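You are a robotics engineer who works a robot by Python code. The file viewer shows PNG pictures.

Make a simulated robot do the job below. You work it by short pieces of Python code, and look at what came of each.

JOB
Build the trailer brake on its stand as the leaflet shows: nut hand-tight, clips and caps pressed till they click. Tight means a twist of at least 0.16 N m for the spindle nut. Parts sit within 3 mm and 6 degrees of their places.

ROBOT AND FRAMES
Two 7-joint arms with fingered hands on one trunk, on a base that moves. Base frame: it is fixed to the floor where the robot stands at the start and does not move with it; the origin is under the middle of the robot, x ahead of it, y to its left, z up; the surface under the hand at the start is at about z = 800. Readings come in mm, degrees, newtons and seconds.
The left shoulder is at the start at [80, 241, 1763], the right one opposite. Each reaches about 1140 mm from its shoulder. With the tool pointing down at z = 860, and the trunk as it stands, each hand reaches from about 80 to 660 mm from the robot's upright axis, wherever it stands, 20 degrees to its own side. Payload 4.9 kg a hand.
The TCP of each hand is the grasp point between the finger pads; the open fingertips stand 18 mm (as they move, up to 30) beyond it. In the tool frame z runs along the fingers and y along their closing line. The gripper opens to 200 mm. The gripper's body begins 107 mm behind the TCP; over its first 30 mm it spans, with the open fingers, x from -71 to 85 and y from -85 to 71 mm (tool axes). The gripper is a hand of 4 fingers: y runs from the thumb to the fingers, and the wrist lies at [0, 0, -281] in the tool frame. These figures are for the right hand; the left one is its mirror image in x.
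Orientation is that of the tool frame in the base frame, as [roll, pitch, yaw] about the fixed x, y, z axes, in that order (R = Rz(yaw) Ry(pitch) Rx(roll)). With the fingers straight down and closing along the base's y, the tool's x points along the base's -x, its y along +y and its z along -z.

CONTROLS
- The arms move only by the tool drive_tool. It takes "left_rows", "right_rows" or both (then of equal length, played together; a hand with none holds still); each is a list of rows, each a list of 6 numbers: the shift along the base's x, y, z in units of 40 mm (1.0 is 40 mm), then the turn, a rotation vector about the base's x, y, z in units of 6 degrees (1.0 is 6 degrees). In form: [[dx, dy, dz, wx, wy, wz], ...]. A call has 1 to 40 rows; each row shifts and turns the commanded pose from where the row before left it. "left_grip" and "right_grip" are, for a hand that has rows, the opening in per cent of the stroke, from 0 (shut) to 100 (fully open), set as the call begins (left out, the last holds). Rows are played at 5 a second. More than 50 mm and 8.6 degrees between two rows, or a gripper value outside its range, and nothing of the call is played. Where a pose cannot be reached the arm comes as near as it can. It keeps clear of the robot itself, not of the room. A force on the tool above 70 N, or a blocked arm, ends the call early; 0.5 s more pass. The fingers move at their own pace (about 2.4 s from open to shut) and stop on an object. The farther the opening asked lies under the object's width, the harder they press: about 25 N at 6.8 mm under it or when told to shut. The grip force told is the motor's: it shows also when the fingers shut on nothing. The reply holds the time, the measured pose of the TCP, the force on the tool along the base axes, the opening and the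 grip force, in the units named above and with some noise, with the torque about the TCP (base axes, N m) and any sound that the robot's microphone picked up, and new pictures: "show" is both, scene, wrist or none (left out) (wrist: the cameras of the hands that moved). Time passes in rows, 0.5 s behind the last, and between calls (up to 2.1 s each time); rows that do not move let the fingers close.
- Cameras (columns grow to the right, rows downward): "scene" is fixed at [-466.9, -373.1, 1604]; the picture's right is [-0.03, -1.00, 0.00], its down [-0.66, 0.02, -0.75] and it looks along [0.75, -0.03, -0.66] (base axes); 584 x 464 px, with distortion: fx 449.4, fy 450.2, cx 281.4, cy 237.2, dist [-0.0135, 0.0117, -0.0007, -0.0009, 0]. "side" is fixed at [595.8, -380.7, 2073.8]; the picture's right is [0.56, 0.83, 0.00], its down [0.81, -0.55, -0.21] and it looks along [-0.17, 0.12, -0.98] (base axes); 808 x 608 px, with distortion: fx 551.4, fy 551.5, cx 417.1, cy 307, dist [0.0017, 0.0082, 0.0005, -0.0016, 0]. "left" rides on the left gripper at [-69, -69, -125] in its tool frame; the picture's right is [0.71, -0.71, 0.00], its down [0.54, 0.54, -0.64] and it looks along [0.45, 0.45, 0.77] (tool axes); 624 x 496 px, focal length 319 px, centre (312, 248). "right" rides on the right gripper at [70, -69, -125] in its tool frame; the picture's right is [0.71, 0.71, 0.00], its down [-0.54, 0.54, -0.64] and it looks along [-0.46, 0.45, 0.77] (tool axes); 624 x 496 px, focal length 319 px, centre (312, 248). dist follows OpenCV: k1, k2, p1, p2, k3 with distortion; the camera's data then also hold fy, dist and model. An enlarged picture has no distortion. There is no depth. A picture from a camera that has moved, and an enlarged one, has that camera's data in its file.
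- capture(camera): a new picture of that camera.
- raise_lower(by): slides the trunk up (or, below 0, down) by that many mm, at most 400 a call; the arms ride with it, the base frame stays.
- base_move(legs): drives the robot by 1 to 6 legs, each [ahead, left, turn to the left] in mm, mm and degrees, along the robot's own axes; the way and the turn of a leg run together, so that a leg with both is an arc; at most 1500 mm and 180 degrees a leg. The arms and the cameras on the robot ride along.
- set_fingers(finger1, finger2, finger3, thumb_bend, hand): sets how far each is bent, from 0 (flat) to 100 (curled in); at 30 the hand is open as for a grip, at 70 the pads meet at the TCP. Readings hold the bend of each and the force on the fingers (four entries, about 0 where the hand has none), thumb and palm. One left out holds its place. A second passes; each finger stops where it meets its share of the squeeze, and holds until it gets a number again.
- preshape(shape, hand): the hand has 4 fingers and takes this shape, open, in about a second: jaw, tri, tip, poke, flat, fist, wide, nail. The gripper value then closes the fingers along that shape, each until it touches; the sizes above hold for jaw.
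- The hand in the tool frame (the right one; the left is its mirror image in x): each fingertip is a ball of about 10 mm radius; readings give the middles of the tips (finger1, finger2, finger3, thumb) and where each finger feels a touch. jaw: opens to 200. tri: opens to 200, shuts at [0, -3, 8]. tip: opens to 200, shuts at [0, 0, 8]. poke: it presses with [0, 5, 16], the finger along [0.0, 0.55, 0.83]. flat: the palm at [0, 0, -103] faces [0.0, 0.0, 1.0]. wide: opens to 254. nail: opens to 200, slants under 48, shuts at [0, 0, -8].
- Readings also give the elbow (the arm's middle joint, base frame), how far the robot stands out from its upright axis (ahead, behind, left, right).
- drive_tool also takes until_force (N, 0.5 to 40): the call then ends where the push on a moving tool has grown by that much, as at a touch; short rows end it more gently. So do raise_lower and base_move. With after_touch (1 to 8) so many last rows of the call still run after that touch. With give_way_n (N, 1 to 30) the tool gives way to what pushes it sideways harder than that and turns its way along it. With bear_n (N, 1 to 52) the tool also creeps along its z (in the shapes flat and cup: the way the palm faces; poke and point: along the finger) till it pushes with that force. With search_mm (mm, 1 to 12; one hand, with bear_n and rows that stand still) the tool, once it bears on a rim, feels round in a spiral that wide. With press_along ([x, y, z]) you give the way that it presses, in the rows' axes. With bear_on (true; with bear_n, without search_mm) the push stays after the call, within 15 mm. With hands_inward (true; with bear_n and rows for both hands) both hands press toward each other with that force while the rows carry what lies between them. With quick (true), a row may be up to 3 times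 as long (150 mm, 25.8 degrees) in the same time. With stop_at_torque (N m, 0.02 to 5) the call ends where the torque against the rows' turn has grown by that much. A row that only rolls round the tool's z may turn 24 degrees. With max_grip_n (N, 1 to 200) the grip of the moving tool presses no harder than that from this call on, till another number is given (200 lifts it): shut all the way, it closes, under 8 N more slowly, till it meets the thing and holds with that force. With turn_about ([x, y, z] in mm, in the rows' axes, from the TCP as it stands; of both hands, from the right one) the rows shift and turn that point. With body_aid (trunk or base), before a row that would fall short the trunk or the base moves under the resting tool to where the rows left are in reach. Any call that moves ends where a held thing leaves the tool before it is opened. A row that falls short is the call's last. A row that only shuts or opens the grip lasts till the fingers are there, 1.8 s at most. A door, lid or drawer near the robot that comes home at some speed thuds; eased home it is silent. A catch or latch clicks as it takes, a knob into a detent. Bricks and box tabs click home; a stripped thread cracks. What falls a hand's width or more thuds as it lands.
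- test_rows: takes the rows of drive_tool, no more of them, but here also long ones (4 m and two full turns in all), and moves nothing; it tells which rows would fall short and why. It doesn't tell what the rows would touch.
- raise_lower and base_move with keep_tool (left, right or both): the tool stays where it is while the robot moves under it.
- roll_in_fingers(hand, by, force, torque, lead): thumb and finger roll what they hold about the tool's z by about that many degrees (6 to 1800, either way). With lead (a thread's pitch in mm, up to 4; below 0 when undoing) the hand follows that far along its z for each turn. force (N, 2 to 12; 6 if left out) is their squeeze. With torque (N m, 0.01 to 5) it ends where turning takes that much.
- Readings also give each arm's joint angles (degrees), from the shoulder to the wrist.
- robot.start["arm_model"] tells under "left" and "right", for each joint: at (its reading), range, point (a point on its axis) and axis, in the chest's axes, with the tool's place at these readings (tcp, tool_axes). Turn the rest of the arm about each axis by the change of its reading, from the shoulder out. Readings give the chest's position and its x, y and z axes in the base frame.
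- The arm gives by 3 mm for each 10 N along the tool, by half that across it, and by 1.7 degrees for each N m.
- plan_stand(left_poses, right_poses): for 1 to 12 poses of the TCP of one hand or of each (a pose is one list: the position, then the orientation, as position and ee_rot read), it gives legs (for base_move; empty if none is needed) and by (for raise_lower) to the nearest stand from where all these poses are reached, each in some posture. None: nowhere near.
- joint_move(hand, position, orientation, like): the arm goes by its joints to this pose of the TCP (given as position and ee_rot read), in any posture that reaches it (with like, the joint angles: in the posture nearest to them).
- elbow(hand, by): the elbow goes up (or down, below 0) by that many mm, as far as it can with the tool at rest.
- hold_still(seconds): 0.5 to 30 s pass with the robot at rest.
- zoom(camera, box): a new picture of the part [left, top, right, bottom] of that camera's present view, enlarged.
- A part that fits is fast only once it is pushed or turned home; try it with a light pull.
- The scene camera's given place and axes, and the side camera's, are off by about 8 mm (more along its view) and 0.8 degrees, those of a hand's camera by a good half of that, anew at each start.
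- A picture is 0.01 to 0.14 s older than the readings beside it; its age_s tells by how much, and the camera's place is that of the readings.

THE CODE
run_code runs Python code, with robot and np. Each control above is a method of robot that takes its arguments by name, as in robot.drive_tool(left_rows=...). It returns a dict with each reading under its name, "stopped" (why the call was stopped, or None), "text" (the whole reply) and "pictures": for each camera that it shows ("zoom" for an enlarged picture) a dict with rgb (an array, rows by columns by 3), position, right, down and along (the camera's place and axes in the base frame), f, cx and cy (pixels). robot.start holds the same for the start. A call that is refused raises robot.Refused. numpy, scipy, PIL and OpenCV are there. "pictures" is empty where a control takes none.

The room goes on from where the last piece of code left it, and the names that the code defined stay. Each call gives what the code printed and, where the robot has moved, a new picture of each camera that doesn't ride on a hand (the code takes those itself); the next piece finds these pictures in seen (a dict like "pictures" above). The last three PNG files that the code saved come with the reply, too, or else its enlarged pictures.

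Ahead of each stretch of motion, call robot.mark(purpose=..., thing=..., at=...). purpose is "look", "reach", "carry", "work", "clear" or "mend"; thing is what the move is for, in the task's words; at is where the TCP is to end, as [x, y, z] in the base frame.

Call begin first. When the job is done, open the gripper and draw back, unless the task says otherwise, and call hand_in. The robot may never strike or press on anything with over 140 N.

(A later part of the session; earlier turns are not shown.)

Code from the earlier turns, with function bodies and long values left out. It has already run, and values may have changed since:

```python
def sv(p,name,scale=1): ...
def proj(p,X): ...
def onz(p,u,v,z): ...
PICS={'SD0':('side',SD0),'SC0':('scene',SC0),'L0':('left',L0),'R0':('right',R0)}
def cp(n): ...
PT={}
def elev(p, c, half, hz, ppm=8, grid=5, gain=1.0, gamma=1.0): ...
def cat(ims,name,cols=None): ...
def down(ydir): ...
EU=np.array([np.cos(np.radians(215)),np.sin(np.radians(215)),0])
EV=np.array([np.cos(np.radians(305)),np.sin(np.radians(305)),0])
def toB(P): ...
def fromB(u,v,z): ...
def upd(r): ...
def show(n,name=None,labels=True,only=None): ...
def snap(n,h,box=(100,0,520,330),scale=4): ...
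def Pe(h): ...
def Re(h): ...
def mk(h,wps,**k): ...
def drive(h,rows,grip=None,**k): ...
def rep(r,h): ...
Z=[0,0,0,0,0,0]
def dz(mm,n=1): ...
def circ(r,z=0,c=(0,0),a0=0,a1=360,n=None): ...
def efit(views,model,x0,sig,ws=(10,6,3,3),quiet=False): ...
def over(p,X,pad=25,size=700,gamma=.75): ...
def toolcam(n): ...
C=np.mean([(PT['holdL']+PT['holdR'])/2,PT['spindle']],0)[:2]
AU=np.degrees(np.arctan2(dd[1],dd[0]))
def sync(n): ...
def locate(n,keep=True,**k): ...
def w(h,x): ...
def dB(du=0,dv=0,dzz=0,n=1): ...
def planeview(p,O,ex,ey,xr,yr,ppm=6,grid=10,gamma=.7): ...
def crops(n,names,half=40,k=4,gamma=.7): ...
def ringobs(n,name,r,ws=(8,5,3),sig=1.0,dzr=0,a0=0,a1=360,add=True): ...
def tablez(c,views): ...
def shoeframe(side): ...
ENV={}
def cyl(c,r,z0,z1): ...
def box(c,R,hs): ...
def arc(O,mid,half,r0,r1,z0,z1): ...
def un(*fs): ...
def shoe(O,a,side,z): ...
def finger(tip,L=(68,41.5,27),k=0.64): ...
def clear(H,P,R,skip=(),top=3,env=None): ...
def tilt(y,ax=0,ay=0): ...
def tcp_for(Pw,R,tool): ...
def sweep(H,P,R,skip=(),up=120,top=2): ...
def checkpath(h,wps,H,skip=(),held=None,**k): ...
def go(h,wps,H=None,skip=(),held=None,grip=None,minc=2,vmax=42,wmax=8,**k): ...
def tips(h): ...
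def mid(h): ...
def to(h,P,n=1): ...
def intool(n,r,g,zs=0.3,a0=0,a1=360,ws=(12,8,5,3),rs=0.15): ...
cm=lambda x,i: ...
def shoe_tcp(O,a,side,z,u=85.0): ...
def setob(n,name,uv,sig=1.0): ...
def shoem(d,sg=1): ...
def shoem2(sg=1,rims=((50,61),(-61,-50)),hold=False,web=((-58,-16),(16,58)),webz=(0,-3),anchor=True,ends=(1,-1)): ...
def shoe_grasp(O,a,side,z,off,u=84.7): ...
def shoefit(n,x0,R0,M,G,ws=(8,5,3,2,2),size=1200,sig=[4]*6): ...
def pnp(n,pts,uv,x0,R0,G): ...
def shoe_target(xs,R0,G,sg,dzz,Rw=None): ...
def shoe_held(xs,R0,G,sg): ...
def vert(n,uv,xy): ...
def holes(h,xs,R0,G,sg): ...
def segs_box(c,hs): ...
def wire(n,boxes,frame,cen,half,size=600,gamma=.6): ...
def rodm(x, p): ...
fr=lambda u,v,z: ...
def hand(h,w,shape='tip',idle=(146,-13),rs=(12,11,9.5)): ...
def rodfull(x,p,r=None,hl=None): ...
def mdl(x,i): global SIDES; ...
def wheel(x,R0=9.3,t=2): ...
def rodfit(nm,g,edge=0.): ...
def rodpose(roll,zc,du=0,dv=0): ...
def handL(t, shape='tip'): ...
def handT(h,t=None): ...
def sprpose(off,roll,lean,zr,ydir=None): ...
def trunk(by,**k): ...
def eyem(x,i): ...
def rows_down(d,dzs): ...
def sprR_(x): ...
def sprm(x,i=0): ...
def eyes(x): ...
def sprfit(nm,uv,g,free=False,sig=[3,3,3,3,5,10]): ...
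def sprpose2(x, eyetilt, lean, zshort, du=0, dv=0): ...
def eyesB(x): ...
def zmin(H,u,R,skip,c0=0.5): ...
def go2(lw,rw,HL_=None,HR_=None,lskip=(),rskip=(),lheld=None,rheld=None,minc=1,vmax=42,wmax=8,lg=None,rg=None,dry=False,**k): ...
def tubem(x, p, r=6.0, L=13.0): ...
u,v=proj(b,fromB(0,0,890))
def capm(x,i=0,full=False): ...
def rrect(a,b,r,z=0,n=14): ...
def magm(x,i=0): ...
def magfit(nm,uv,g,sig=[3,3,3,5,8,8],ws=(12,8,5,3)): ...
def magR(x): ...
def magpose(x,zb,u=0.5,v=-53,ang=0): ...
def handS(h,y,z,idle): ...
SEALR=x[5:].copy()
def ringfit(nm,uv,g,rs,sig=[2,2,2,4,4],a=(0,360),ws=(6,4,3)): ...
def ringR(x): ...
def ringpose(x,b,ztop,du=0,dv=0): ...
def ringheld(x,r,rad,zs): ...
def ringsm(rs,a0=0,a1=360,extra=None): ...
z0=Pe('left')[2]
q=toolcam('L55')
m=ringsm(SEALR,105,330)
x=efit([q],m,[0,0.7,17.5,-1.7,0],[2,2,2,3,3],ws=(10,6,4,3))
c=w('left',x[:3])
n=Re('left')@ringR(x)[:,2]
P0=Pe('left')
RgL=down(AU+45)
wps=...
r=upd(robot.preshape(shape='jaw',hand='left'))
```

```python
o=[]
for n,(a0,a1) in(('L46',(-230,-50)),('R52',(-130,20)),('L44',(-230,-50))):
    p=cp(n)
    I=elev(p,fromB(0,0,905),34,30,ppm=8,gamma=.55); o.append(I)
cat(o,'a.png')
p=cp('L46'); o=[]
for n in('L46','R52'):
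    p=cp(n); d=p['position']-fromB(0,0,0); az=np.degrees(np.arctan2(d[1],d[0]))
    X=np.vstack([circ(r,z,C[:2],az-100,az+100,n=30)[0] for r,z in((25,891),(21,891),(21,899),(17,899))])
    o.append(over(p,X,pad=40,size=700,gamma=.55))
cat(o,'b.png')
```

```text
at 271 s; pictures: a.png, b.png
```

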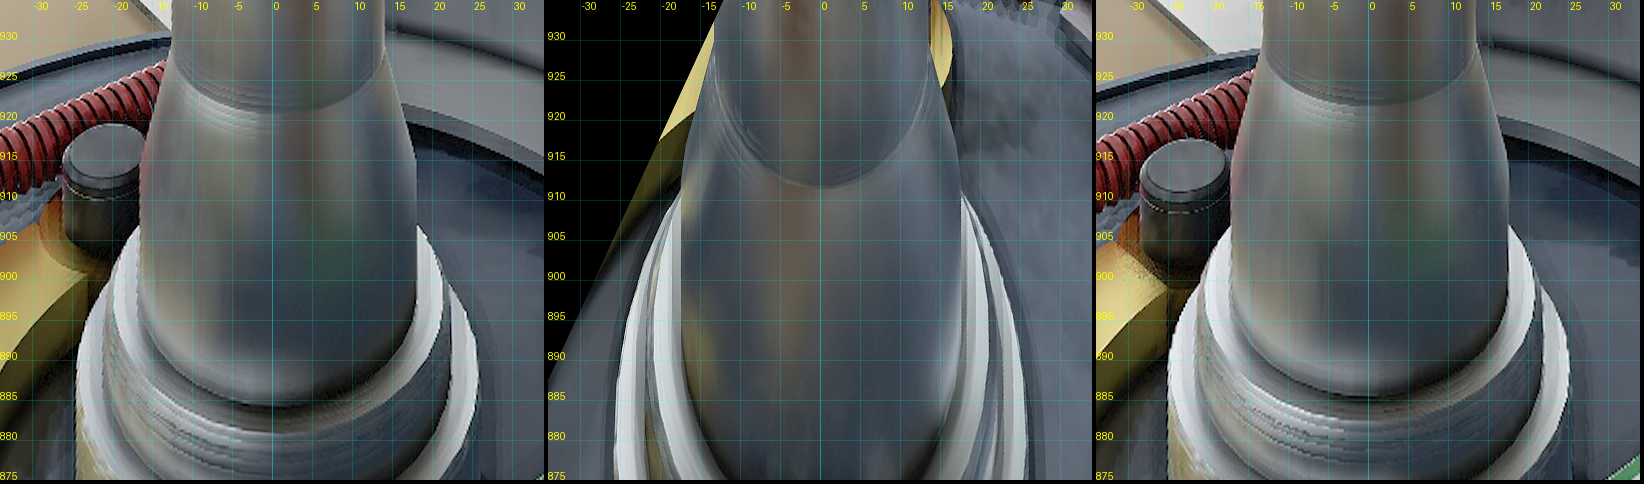

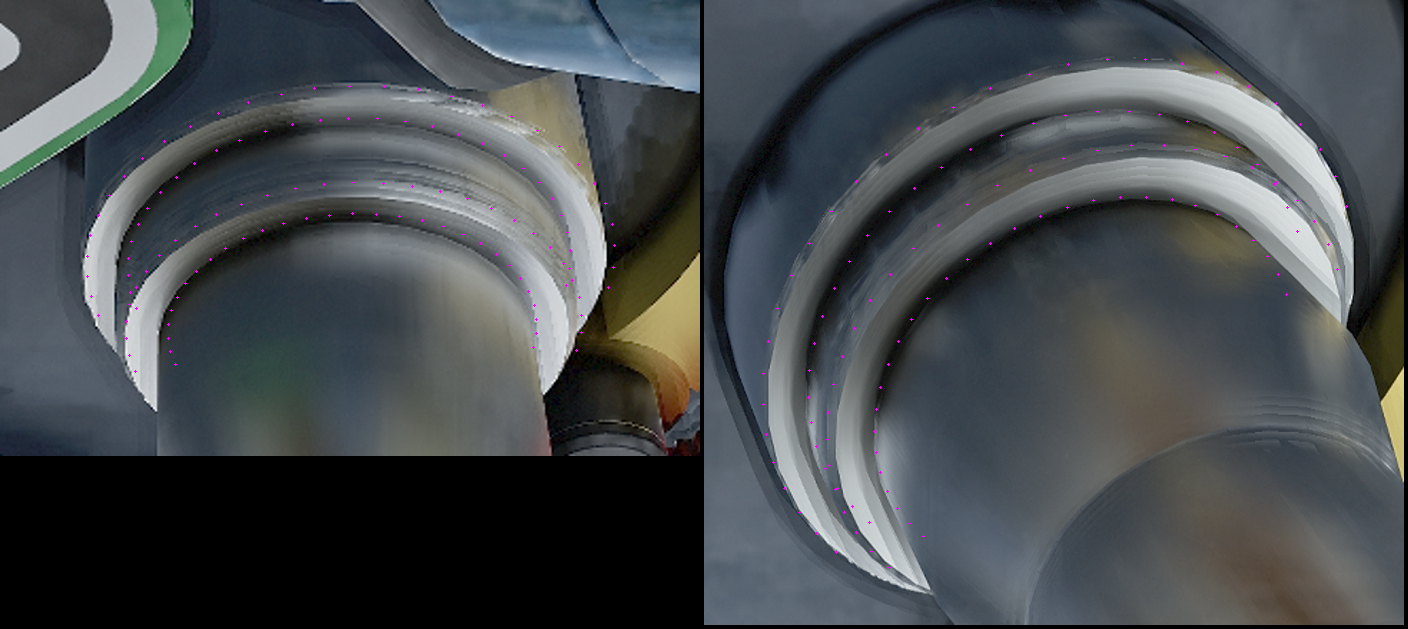

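```python
ENV['spindle']=un(cyl(C,25,860,891.4),cyl(C,21.3,860,899.5),cyl(C,17.2,860,917),cyl(C,15.5,860,923),cyl(C,13,860,955),cyl(C,12.5,860,981.4))
q=toolcam('L56'); zt=Pe('left')[2]-816.2; g=onz(q,548,349,zt)
m=ringsm(None); x=efit([q],m,[*g,0,0,24.5,17.8],[2,2,.01,.01,.01,1,1],ws=(4,3,2)); IBR=x[5:].copy(); over(q,m(x)[0],pad=40,size=500).save('c.png')
Bc=w('left',x[:3]); print(Bc,toB(Bc))
p=cp('L56'); PT['nut2']=onz(p,202,243,812.5); print('nut',PT['nut2'],PT['nut'])
robot.mark(purpose='reach',thing='inner bearing',at=[*np.round(Bc[:2]).tolist(),820])
r=drive('left',mk('left',[(np.array([Bc[0],Bc[1],937.]),RgL)],n=3),grip=35)
r=trunk(-100,keep_tool='right')
snap('L57','left',box=(200,110,430,320),scale=4); show('L57','a.png',only=['ibear'])
```

```text
fit [ -0.78   0.18 133.32   0.    -0.    23.99  17.6 ] med res 0.15
[ 912.9  -342.34  816.2 ] [-443.22  345.92  816.2 ]
nut [ 826.39 -369.66  812.5 ] [ 824.35 -370.13  813.33]
left t=272.1 P [ 912.1 -342.7  937. ] rot [180.0, 0.0, -10.4] F [0.3, 0.2, 0.5] T [0.04, -0.02, -0.02] w 155.3 gf 0.0 ff [0.1, 0.0, 0.0, 0.0, 0.0, 0.1] 
    q [10.0, 40.1, -4.9, 39.1, 3.2, -79.1, -52.7] tips [[-82.0, -0.7, 7.1], [-0.1, 81.0, 9.4], [80.9, -0.9, 7.9], [0.1, -89.7, 8.0]] chest 1652.4
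   | left joints allow a turn about the tool's z of: [130.0, -240.0]
   est left [ 912.71 -342.48  936.94] meas [ 912.49 -342.64  936.87] rot err [-0.03  0.02 -0.26]
left t=274.9 P [ 912.8 -341.9  837. ] rot [180.0, 0.0, -10.4] F [0.5, -0.2, 0.3] T [0.03, -0.02, -0.01] w 70.6 gf 0.2 ff [0.0, 0.0, 0.0, 0.1, 0.0, 0.1] 
    q [10.0, 40.3, -4.8, 38.5, 3.2, -78.6, -52.8] tips [[-44.7, 0.3, 7.7], [-0.2, 44.8, 8.4], [44.7, 0.3, 8.2], [-0.1, -44.7, 8.2]] chest 1555.2
right t=274.9 P [ -48.8 -450.7  898.7] rot [-179.9, 0.2, 54.7] F [-0.2, -0.4, 0.9] T [-0.03, 0.0, 0.0] w 0.1 gf 25.4 ff [0.0, 0.0, 0.0, 0.0, 0.0, 0.1] 
    q [45.5, -12.2, 1.6, 117.7, 0.3, -105.4, -66.4] tips [[115.5, 0.1, 6.7], [0.0, 8.2, -9.3], [-114.7, -0.4, 5.2], [0.4, -5.2, -8.7]] chest 1555.2
  est left [ 913.03 -342.11  836.65] meas [ 913.35 -341.75  836.36]
  est right [ -48.95 -450.05  897.67] meas [ -48.64 -450.16  898.15]
L57 cam in tool [ -68.21  -69.73 -123.8 ]
at 275 s; pictures: scene, side, c.png, a.png
```

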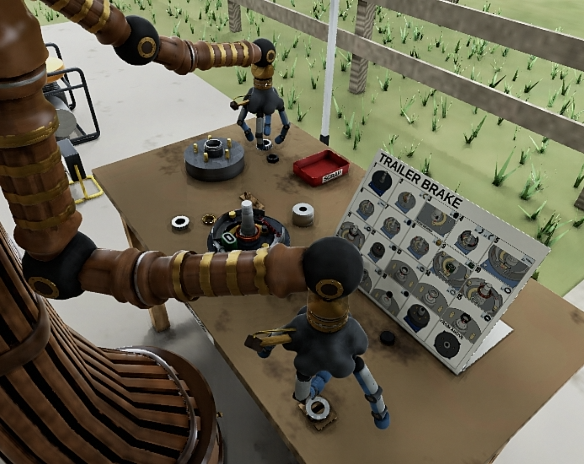

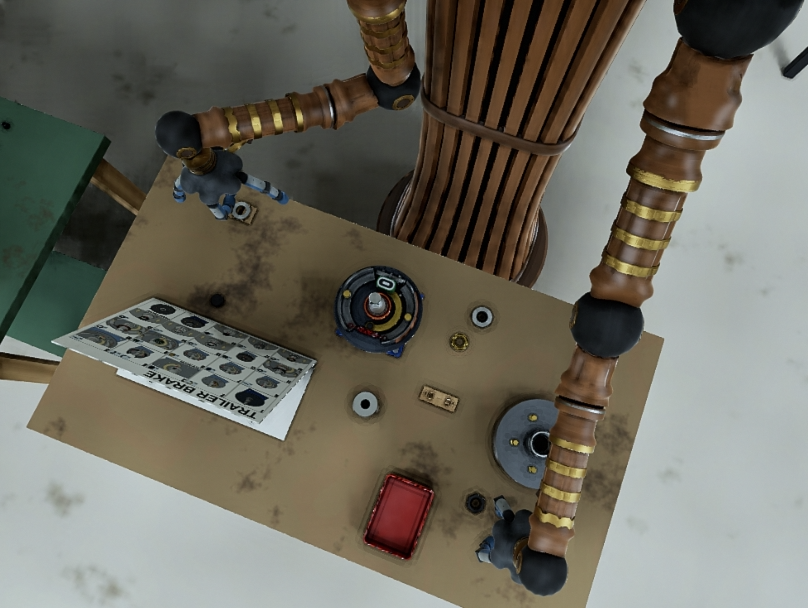

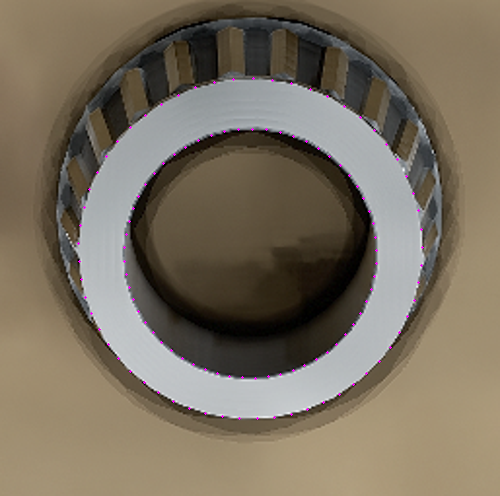

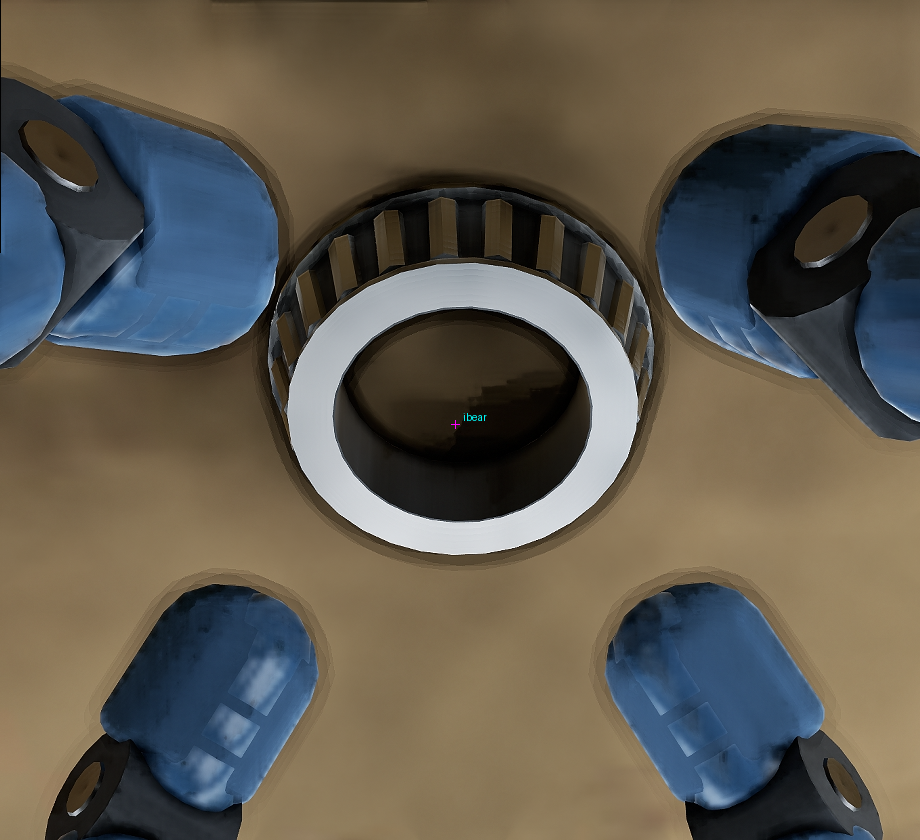

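```python
def ringfit(nm,uv,g,rs,sig=[2,2,2,4,4],a=(0,360),ws=(6,4,3),extra=None):
    q=toolcam(nm); g=np.array(g,float)
    if uv is not None: g[:3]=onz(q,*uv,g[2])
    m=ringsm(rs,*a,extra); x=efit([q],m,g,sig,ws=ws); return x,over(q,m(x)[0],pad=25,size=600)
x,im=ringfit('L57',(463,420),[0,0,20.4,0,0],IBR,sig=[2,2,2,.01,.01])
d=Re('left')@np.array([x[0],x[1],0]); dzz=Pe('left')[2]-820.6; print(d,dzz,Pe('left')[2]-x[2])
r=drive('left',rows_down(d,[dzz*.5,dzz*.35,dzz*.15]),grip=31)
r=drive('left',[Z]*3,grip=0,max_grip_n=12)
snap('L58','left',box=(200,130,430,340),scale=4); IX,im=ringfit('L58',None,[0,0,4.4,0,0],IBR); show('L58','a.png',only=['x'])
```

```text
fit [ 0.02  0.1  21.38  0.   -0.  ] med res 0.24
[ 0.  -0.1  0. ] 16.05080030788349 815.2671385965859
left t=276.0 P [ 912.1 -342.5  821.4] rot [180.0, 0.0, -10.4] F [-0.1, 0.6, 0.1] T [-0.03, 0.01, 0.04] w 62.3 gf 0.1 ff [0.0, 0.1, 0.1, 0.1, 0.0, 0.0] 
    q [9.7, 41.8, -4.8, 33.5, 3.3, -75.0, -52.9] tips [[-41.0, 0.1, 7.4], [0.1, 39.9, 8.1], [40.2, -0.2, 8.0], [0.2, -39.6, 6.9]] chest 1555.2
   | left joints allow a turn about the tool's z of: [120.0, -230.0]
   est left [ 912.84 -342.24  820.87] meas [ 912.52 -342.29  821.33] rot err [-0.04 -0.02 -0.23]
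left t=277.5 P [ 911.9 -342.4  821. ] rot [180.0, 0.0, -10.4] F [0.1, -0.4, 0.4] T [0.04, -0.04, 0.02] w 45.1 gf 11.8 ff [9.5, 10.1, 10.5, 0.0, 10.7, 0.0] 
    q [9.7, 41.8, -4.8, 33.4, 3.3, -75.0, -52.8] tips [[-31.1, -0.1, 8.7], [0.6, 30.9, 7.4], [31.9, -0.2, 7.7], [0.3, -32.2, 7.4]] chest 1555.2
   | left_mean force: [0.06, 0.14, 0.18] | left_touch: [[-25.2, -0.4, 7.7], [0.5, 23.5, 10.6], [24.1, 0.0, 10.4], [0.4, -25.2, 9.4]] | right_mean force: [-0.02, -0.19, -0.12] | left joints allow a turn about the tool's z of: [120.0, -230.0]
   est left [ 912.69 -342.22  820.88] meas [ 912.33 -342.16  820.91] rot err [-0.03 -0.02 -0.23]
L58 cam in tool [ -68.75  -69.94 -124.7 ]
fit [ 0.25 -0.35  4.73 -0.06 -0.48] med res 0.23
at 278 s; pictures: scene, side, a.png
```

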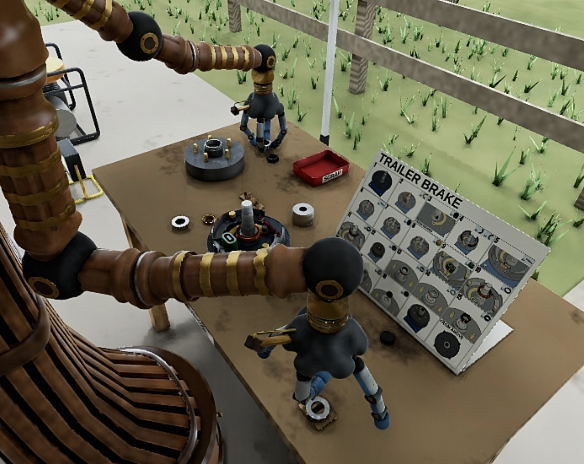

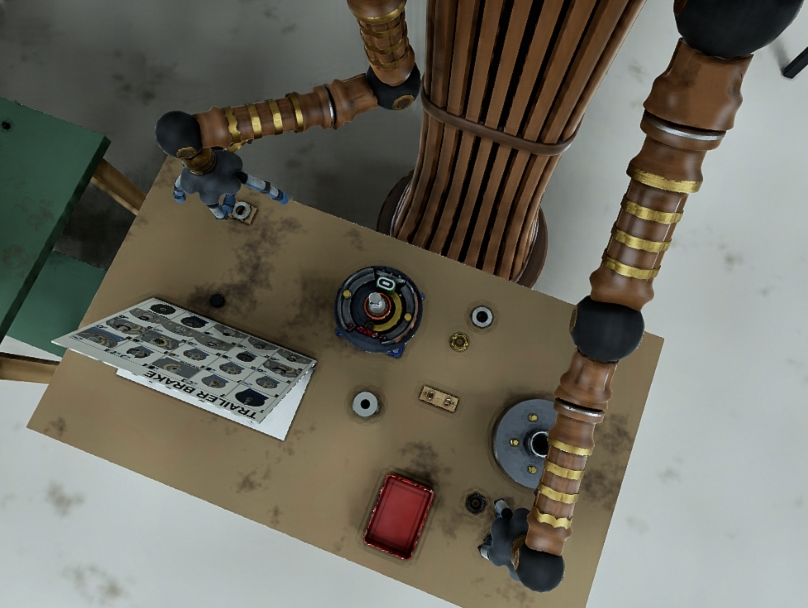

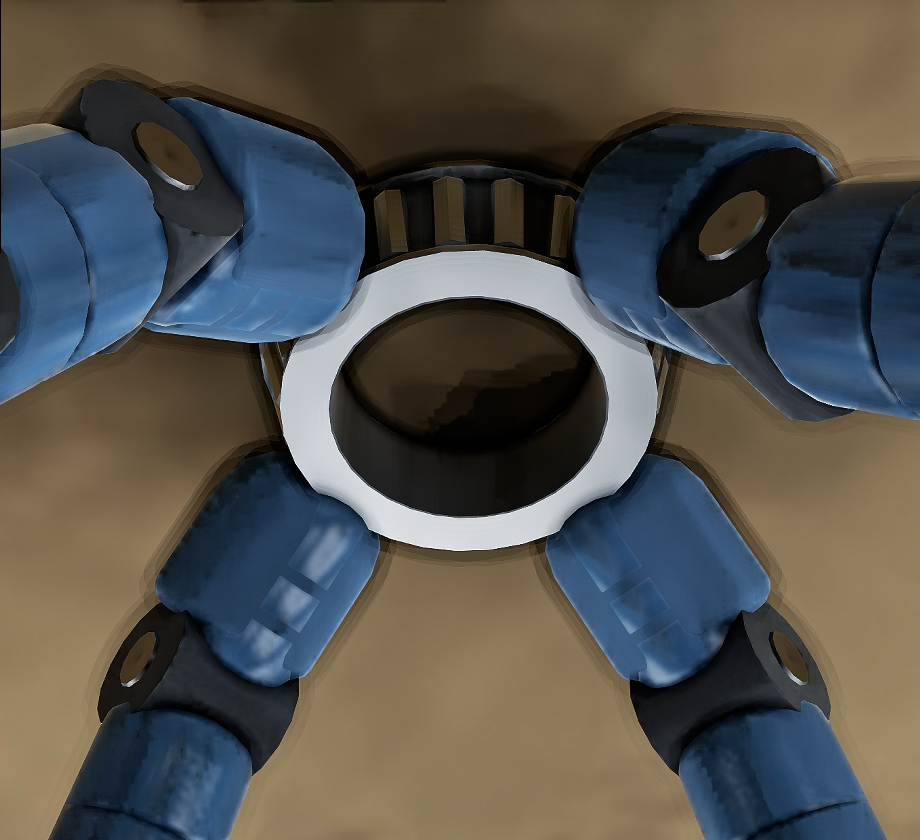

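```python
robot.mark(purpose='carry',thing='inner bearing',at=fromB(0,0,921).round().tolist())
r=trunk(100,keep_tool='right')
snap('L59','left',box=(200,130,430,340),scale=4); IX2,im=ringfit('L59',None,IX,IBR); show('L59','a.png',only=['x']); print(IX2-IX)
```

```text
left t=279.6 P [ 912.2 -341.8  921.5] rot [180.0, 0.0, -10.4] F [0.0, -0.2, -1.0] T [-0.01, 0.01, 0.0] w 45.1 gf 12.5 ff [9.2, 10.2, 10.4, 0.0, 10.8, 0.0] 
    q [9.9, 41.4, -5.1, 34.6, 3.5, -75.8, -52.8] tips [[-31.1, -0.1, 8.7], [0.6, 30.9, 7.4], [31.9, -0.2, 7.7], [0.3, -32.2, 7.4]] chest 1651.2
right t=279.6 P [ -48.1 -450.6  896.6] rot [-179.9, 0.2, 54.7] F [-0.7, 0.0, -0.3] T [0.0, -0.03, 0.01] w 0.1 gf 25.3 ff [0.0, 0.1, 0.1, 0.0, 0.0, 0.0] 
    q [45.0, -12.8, 2.0, 104.6, 0.4, -91.7, -66.3] tips [[115.5, 0.1, 6.7], [0.0, 8.2, -9.3], [-114.7, -0.4, 5.2], [0.4, -5.2, -8.7]] chest 1651.2
   | left_touch: [[-24.1, 0.3, 8.6], [-0.2, 24.5, 10.1], [25.4, 0.1, 10.3], [-0.4, -25.5, 10.5]]
  est left [ 912.52 -341.85  920.57] meas [ 912.34 -341.49  920.25]
  est right [ -48.49 -450.12  897.2 ] meas [ -48.02 -450.19  896.73]
L59 cam in tool [ -69.1   -70.18 -122.4 ]
fit [ 0.19 -0.62  4.66 -0.31 -0.4 ] med res 0.36
[-0.06 -0.27 -0.07 -0.25  0.08]
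at 280 s; pictures: scene, side, a.png
```

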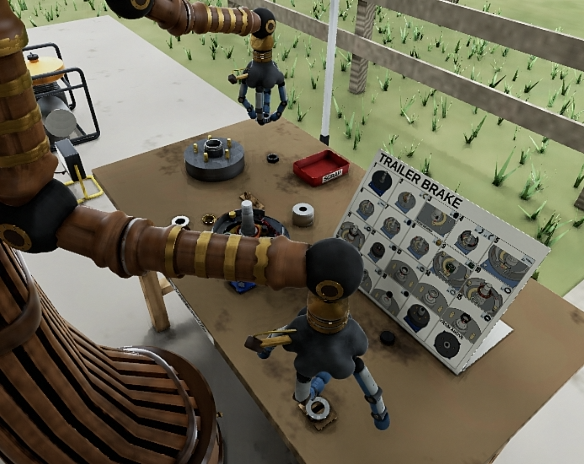

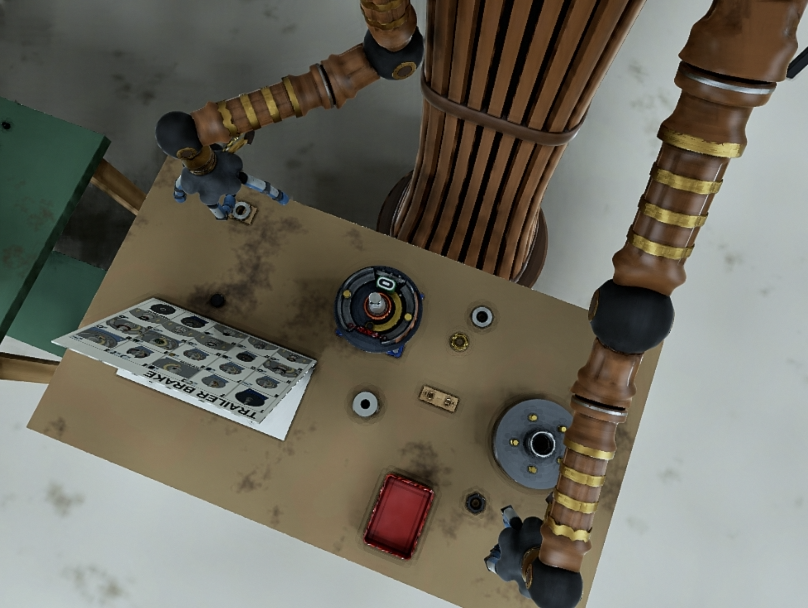

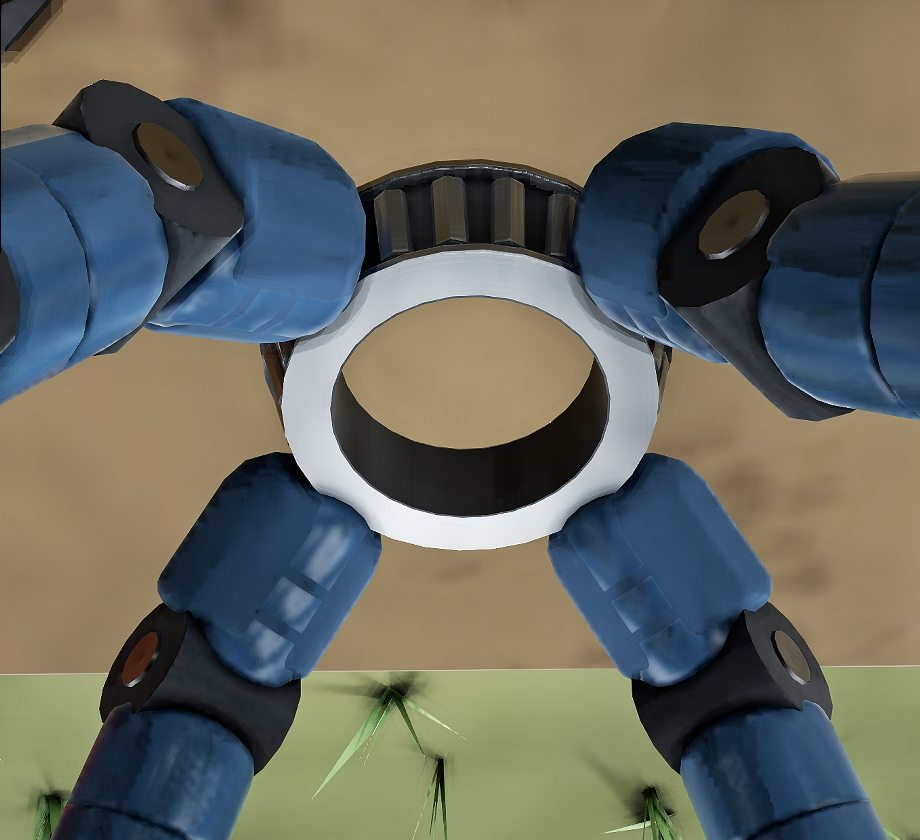

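```python
IX=IX2; ENV.pop('ibear',None)
P,R=ringpose(IX,45,947); held=ringheld(IX,22,4.4,[4,12.4])
wps=[(fromB(-330,255,990),None),(P+[0,0,72]-EU*30+EV*22,R),(P+[0,0,66],None),(P+[0,0,52],None),(P,None)]
r=go('left',wps,handT('left'),held=held,vmax=38,minc=2)
snap('L60','left',box=(130,10,500,380),scale=3); show('L60','a.png',only=['cliptop','stub1','stub2','capRt','capLt','ancL','ancR','spindle'])
```

```text
path 19 rows [(-1.4, 'spindle', 'held', 16), (29.0, 'magnet', 'an', 18), (30.8, 'seal', 'held', 18), (44.3, 'clip', 'held', 18)]
Traceback (most recent call last):
  File "code178", line 4, in <module>
    r=go('left',wps,handT('left'),held=held,vmax=38,minc=2)
  File "code41", line 20, in go
    c=checkpath(h,wps,H,skip,held,vmax=vmax,wmax=wmax); assert c>=minc,'too close'
                                                               ^^^^^^^
AssertionError: too close
at 280 s; pictures: none, as the robot has not moved
```

```python
wps=[(fromB(-330,255,1000),None),(P+[0,0,100]-EU*30+EV*22,R),(P+[0,0,92],None),(P,None)]
r=go('left',wps,handT('left'),held=held,vmax=36,minc=2)
snap('L60','left',box=(130,10,500,380),scale=3); show('L60','a.png',only=['cliptop','stub1','stub2','capRt','capLt','ancL','ancR','spindle'])
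```

```text
path 21 rows [(4.5, 'spindle', 'held', 18), (29.0, 'magnet', 'an', 20), (30.8, 'seal', 'held', 20), (44.3, 'clip', 'held', 20)]
left t=284.3 P [ 350.2 -312.4  950.8] rot [-179.6, -0.6, -10.4] F [-0.1, 0.2, -1.4] T [-0.01, -0.02, -0.01] w 44.9 gf 12.2 ff [9.0, 9.5, 10.4, 0.0, 10.3, 0.0] 
    q [-22.8, 5.6, -22.7, 93.8, 1.6, -99.4, -0.1] tips [[-31.1, -0.1, 8.7], [0.6, 30.9, 7.4], [31.9, -0.2, 7.7], [0.3, -32.2, 7.4]] chest 1650.7
   | left_touch: [[-23.5, -0.2, 8.2], [0.0, 24.6, 9.5], [25.3, 0.3, 10.7], [0.8, -24.7, 9.7]] | left joints allow a turn about the tool's z of: [170.0, -170.0]
   est left [ 350.26 -312.38  951.46] meas [ 350.1  -312.35  951.43] rot err [ 0.11 -0.19 -0.16]
L60 cam in tool [ -69.62  -68.9  -126.46]
at 284 s; pictures: scene, side, a.png
```

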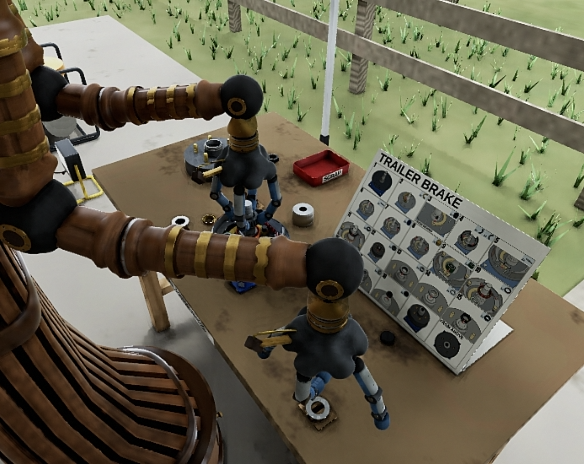

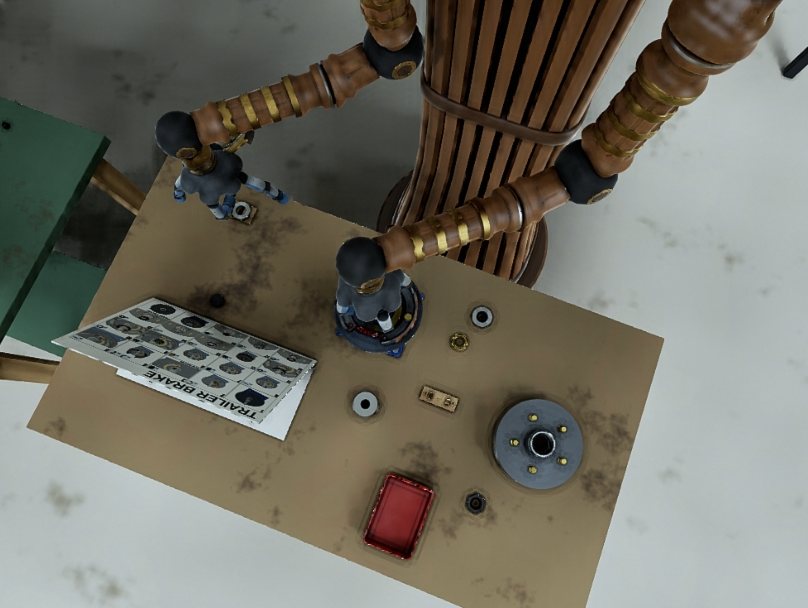

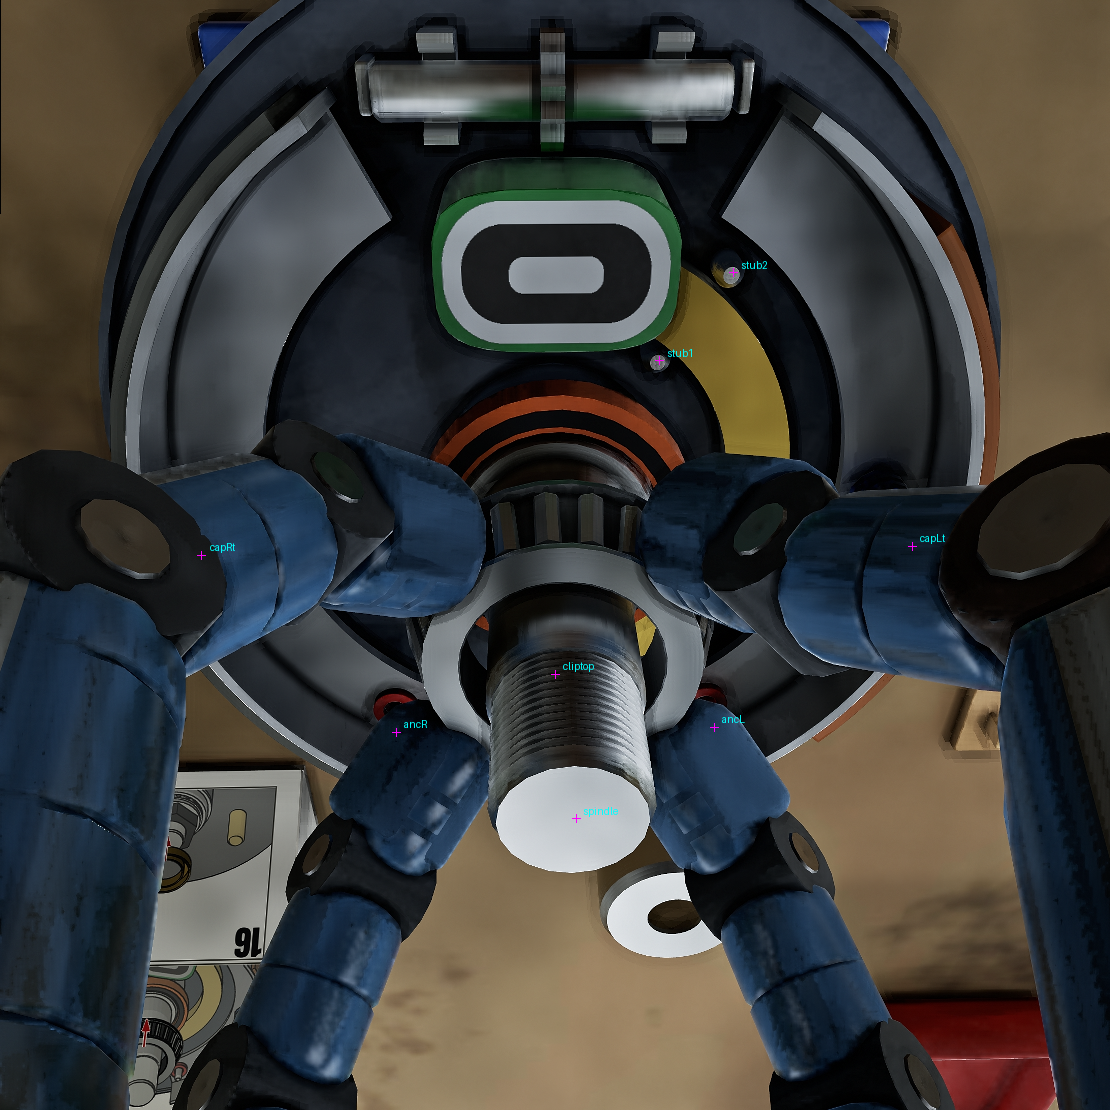

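```python
PT['spindle']=fromB(0,0,981.4)
def spinobs(n,ws=(8,5,3),uv=None):
    p=cp(n); g=PT['spindle'] if uv is None else onz(p,*uv,981.4)
    xs=efit([p],lambda x,i:circ(11.02,981.4,x[:2],n=60),g[:2],[3,3],ws=ws,quiet=True); return proj(p,[*xs,981.4])
us=spinobs('L60'); print(us)
locate('L60',keep=False,stub1=(658,362.5,.6),stub2=(731.5,275,.6),spindle=(*us,.4))
x,im=ringfit('L60',None,IX,IBR,a=(195,255),extra=(115,155),sig=[.5,.5,.5,.5,.5])
c=w('left',x[:3]); n=Re('left')@ringR(x)[:,2]; bb=toB(c+16.5*n); print('top',toB(c),'bottom',bb,n.round(3))
z0=Pe('left')[2]; dd=bb[2]-899.5+2
r=drive('left',dB(-bb[0],-bb[1],-6,1)+dz(-(dd-6),7),until_force=4)
print(Pe('left')[2]-z0,dd)
snap('L61','left',box=(130,40,500,380),scale=3); show('L61','a.png',only=['stub1','stub2','capRt','capLt','ancL','ancR','spindle'])
```

```text
[572.52 821.93]
locate L60 [ 0.43 -0.26 -0.15  0.01  0.01 -0.03] res [-0.4  0.5  0.2 -0.5  0.2 -0. ]
sync left by [-0.08  0.58  0.53] [ 0.16 -0.15 -0.04]
fit [ 0.68 -0.09  5.74 -0.41 -0.22] med res 0.30
top [  0.39  -0.43 946.26] bottom [  0.31  -0.39 929.76] [ 0.01  0.   -1.  ]
left t=286.2 P [ 351.5 -313.2  920. ] rot [-179.6, -0.5, -10.4] F [-1.8, 1.0, 0.9] T [0.01, 0.04, 0.0] w 44.8 gf 12.5 ff [10.5, 9.5, 10.3, 0.0, 10.7, 0.0] 
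    q [-22.7, 5.6, -22.7, 89.6, 1.7, -95.0, -0.3] tips [[-31.4, -0.7, 8.1], [0.6, 30.9, 7.4], [30.5, 0.7, 7.6], [0.3, -32.2, 7.4]] chest 1650.8
   | left_touch: [[-25.0, -1.4, 9.5], [0.2, 23.9, 9.7], [25.3, -0.1, 10.3], [-0.2, -25.2, 10.2]] | left joints allow a turn about the tool's z of: [170.0, -170.0]
   est left [ 350.7  -312.09  919.77] meas [ 351.04 -313.3   920.05] rot err [-0.11  0.03 -0.14]
-32.226799033159864 32.26183789815309
L61 cam in tool [ -70.44  -68.78 -125.04]
at 286 s; pictures: scene, side, a.png
```

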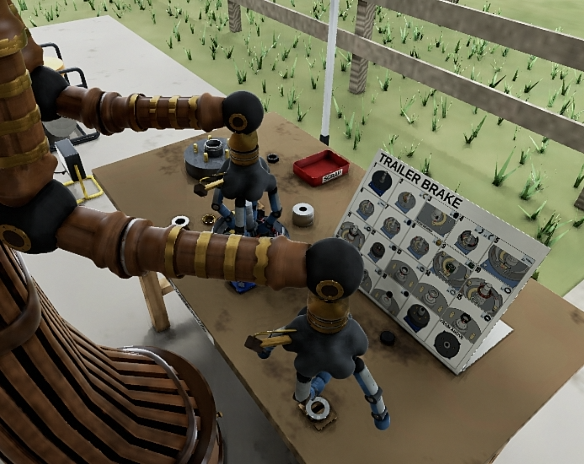

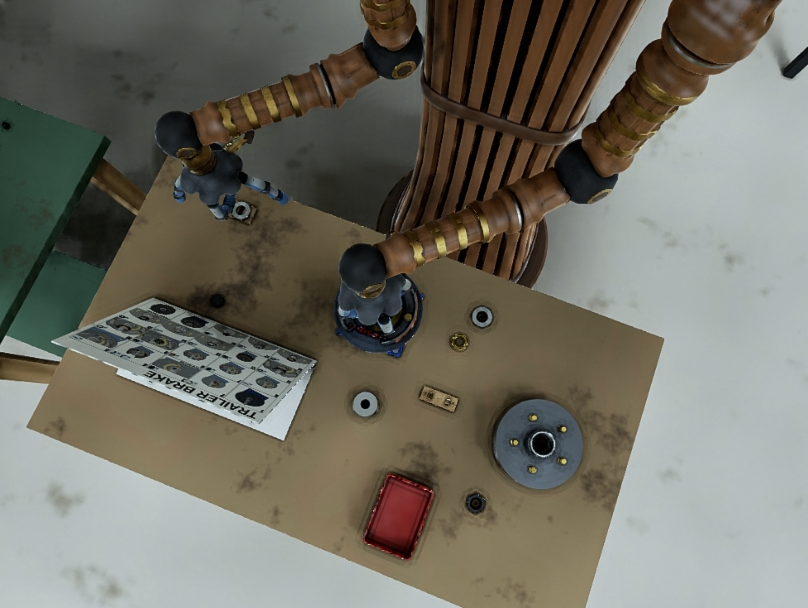

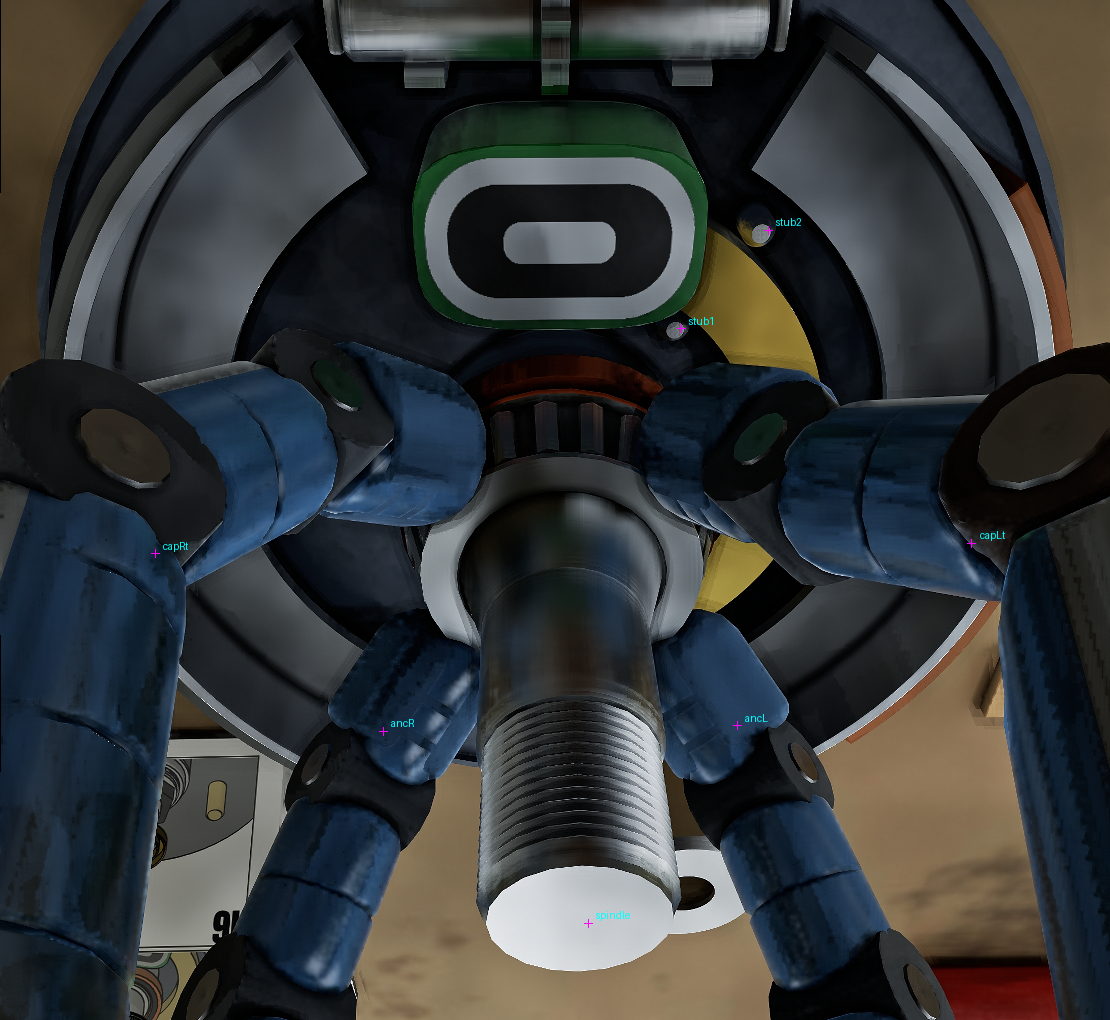

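```python
robot.mark(purpose='clear',thing='inner bearing',at=fromB(0,0,1010).round().tolist())
r=drive('left',[Z,[0,0,6/40,0,0,0],[0,0,14/40,0,0,0],[0,0,14/40,0,0,0]],grip=33,max_grip_n=200)
snap('L62','left',box=(130,10,500,380),scale=3); show('L62','a.png',only=['stub1','stub2','capRt','capLt','ancL','ancR','spindle'])
snap('SC14','scene',box=(int(u)-48,int(v)-38,int(u)+48,int(v)+38),scale=6); sv(PICS['SC14'][1],'b.png',1.6)
```

```text
left t=288.4 P [ 351.4 -313.   954.2] rot [-179.7, -0.5, -10.2] F [0.6, -0.4, 0.0] T [-0.01, 0.03, 0.0] w 65.5 gf 0.0 ff [0.0, 0.0, 0.1, 0.0, 0.1, 0.1] 
    q [-22.7, 5.5, -22.6, 94.1, 1.6, -99.5, -0.3] tips [[-43.4, 0.0, 8.8], [0.3, 43.5, 8.5], [42.3, 0.3, 8.2], [-0.3, -42.5, 8.3]] chest 1650.7
   | left joints allow a turn about the tool's z of: [170.0, -170.0]
   est left [ 350.81 -312.22  953.8 ] meas [ 351.51 -313.12  953.96] rot err [-0.2   0.08 -0.06]
L62 cam in tool [ -68.87  -69.25 -124.54]
at 288 s; pictures: scene, side, a.png, b.png
```

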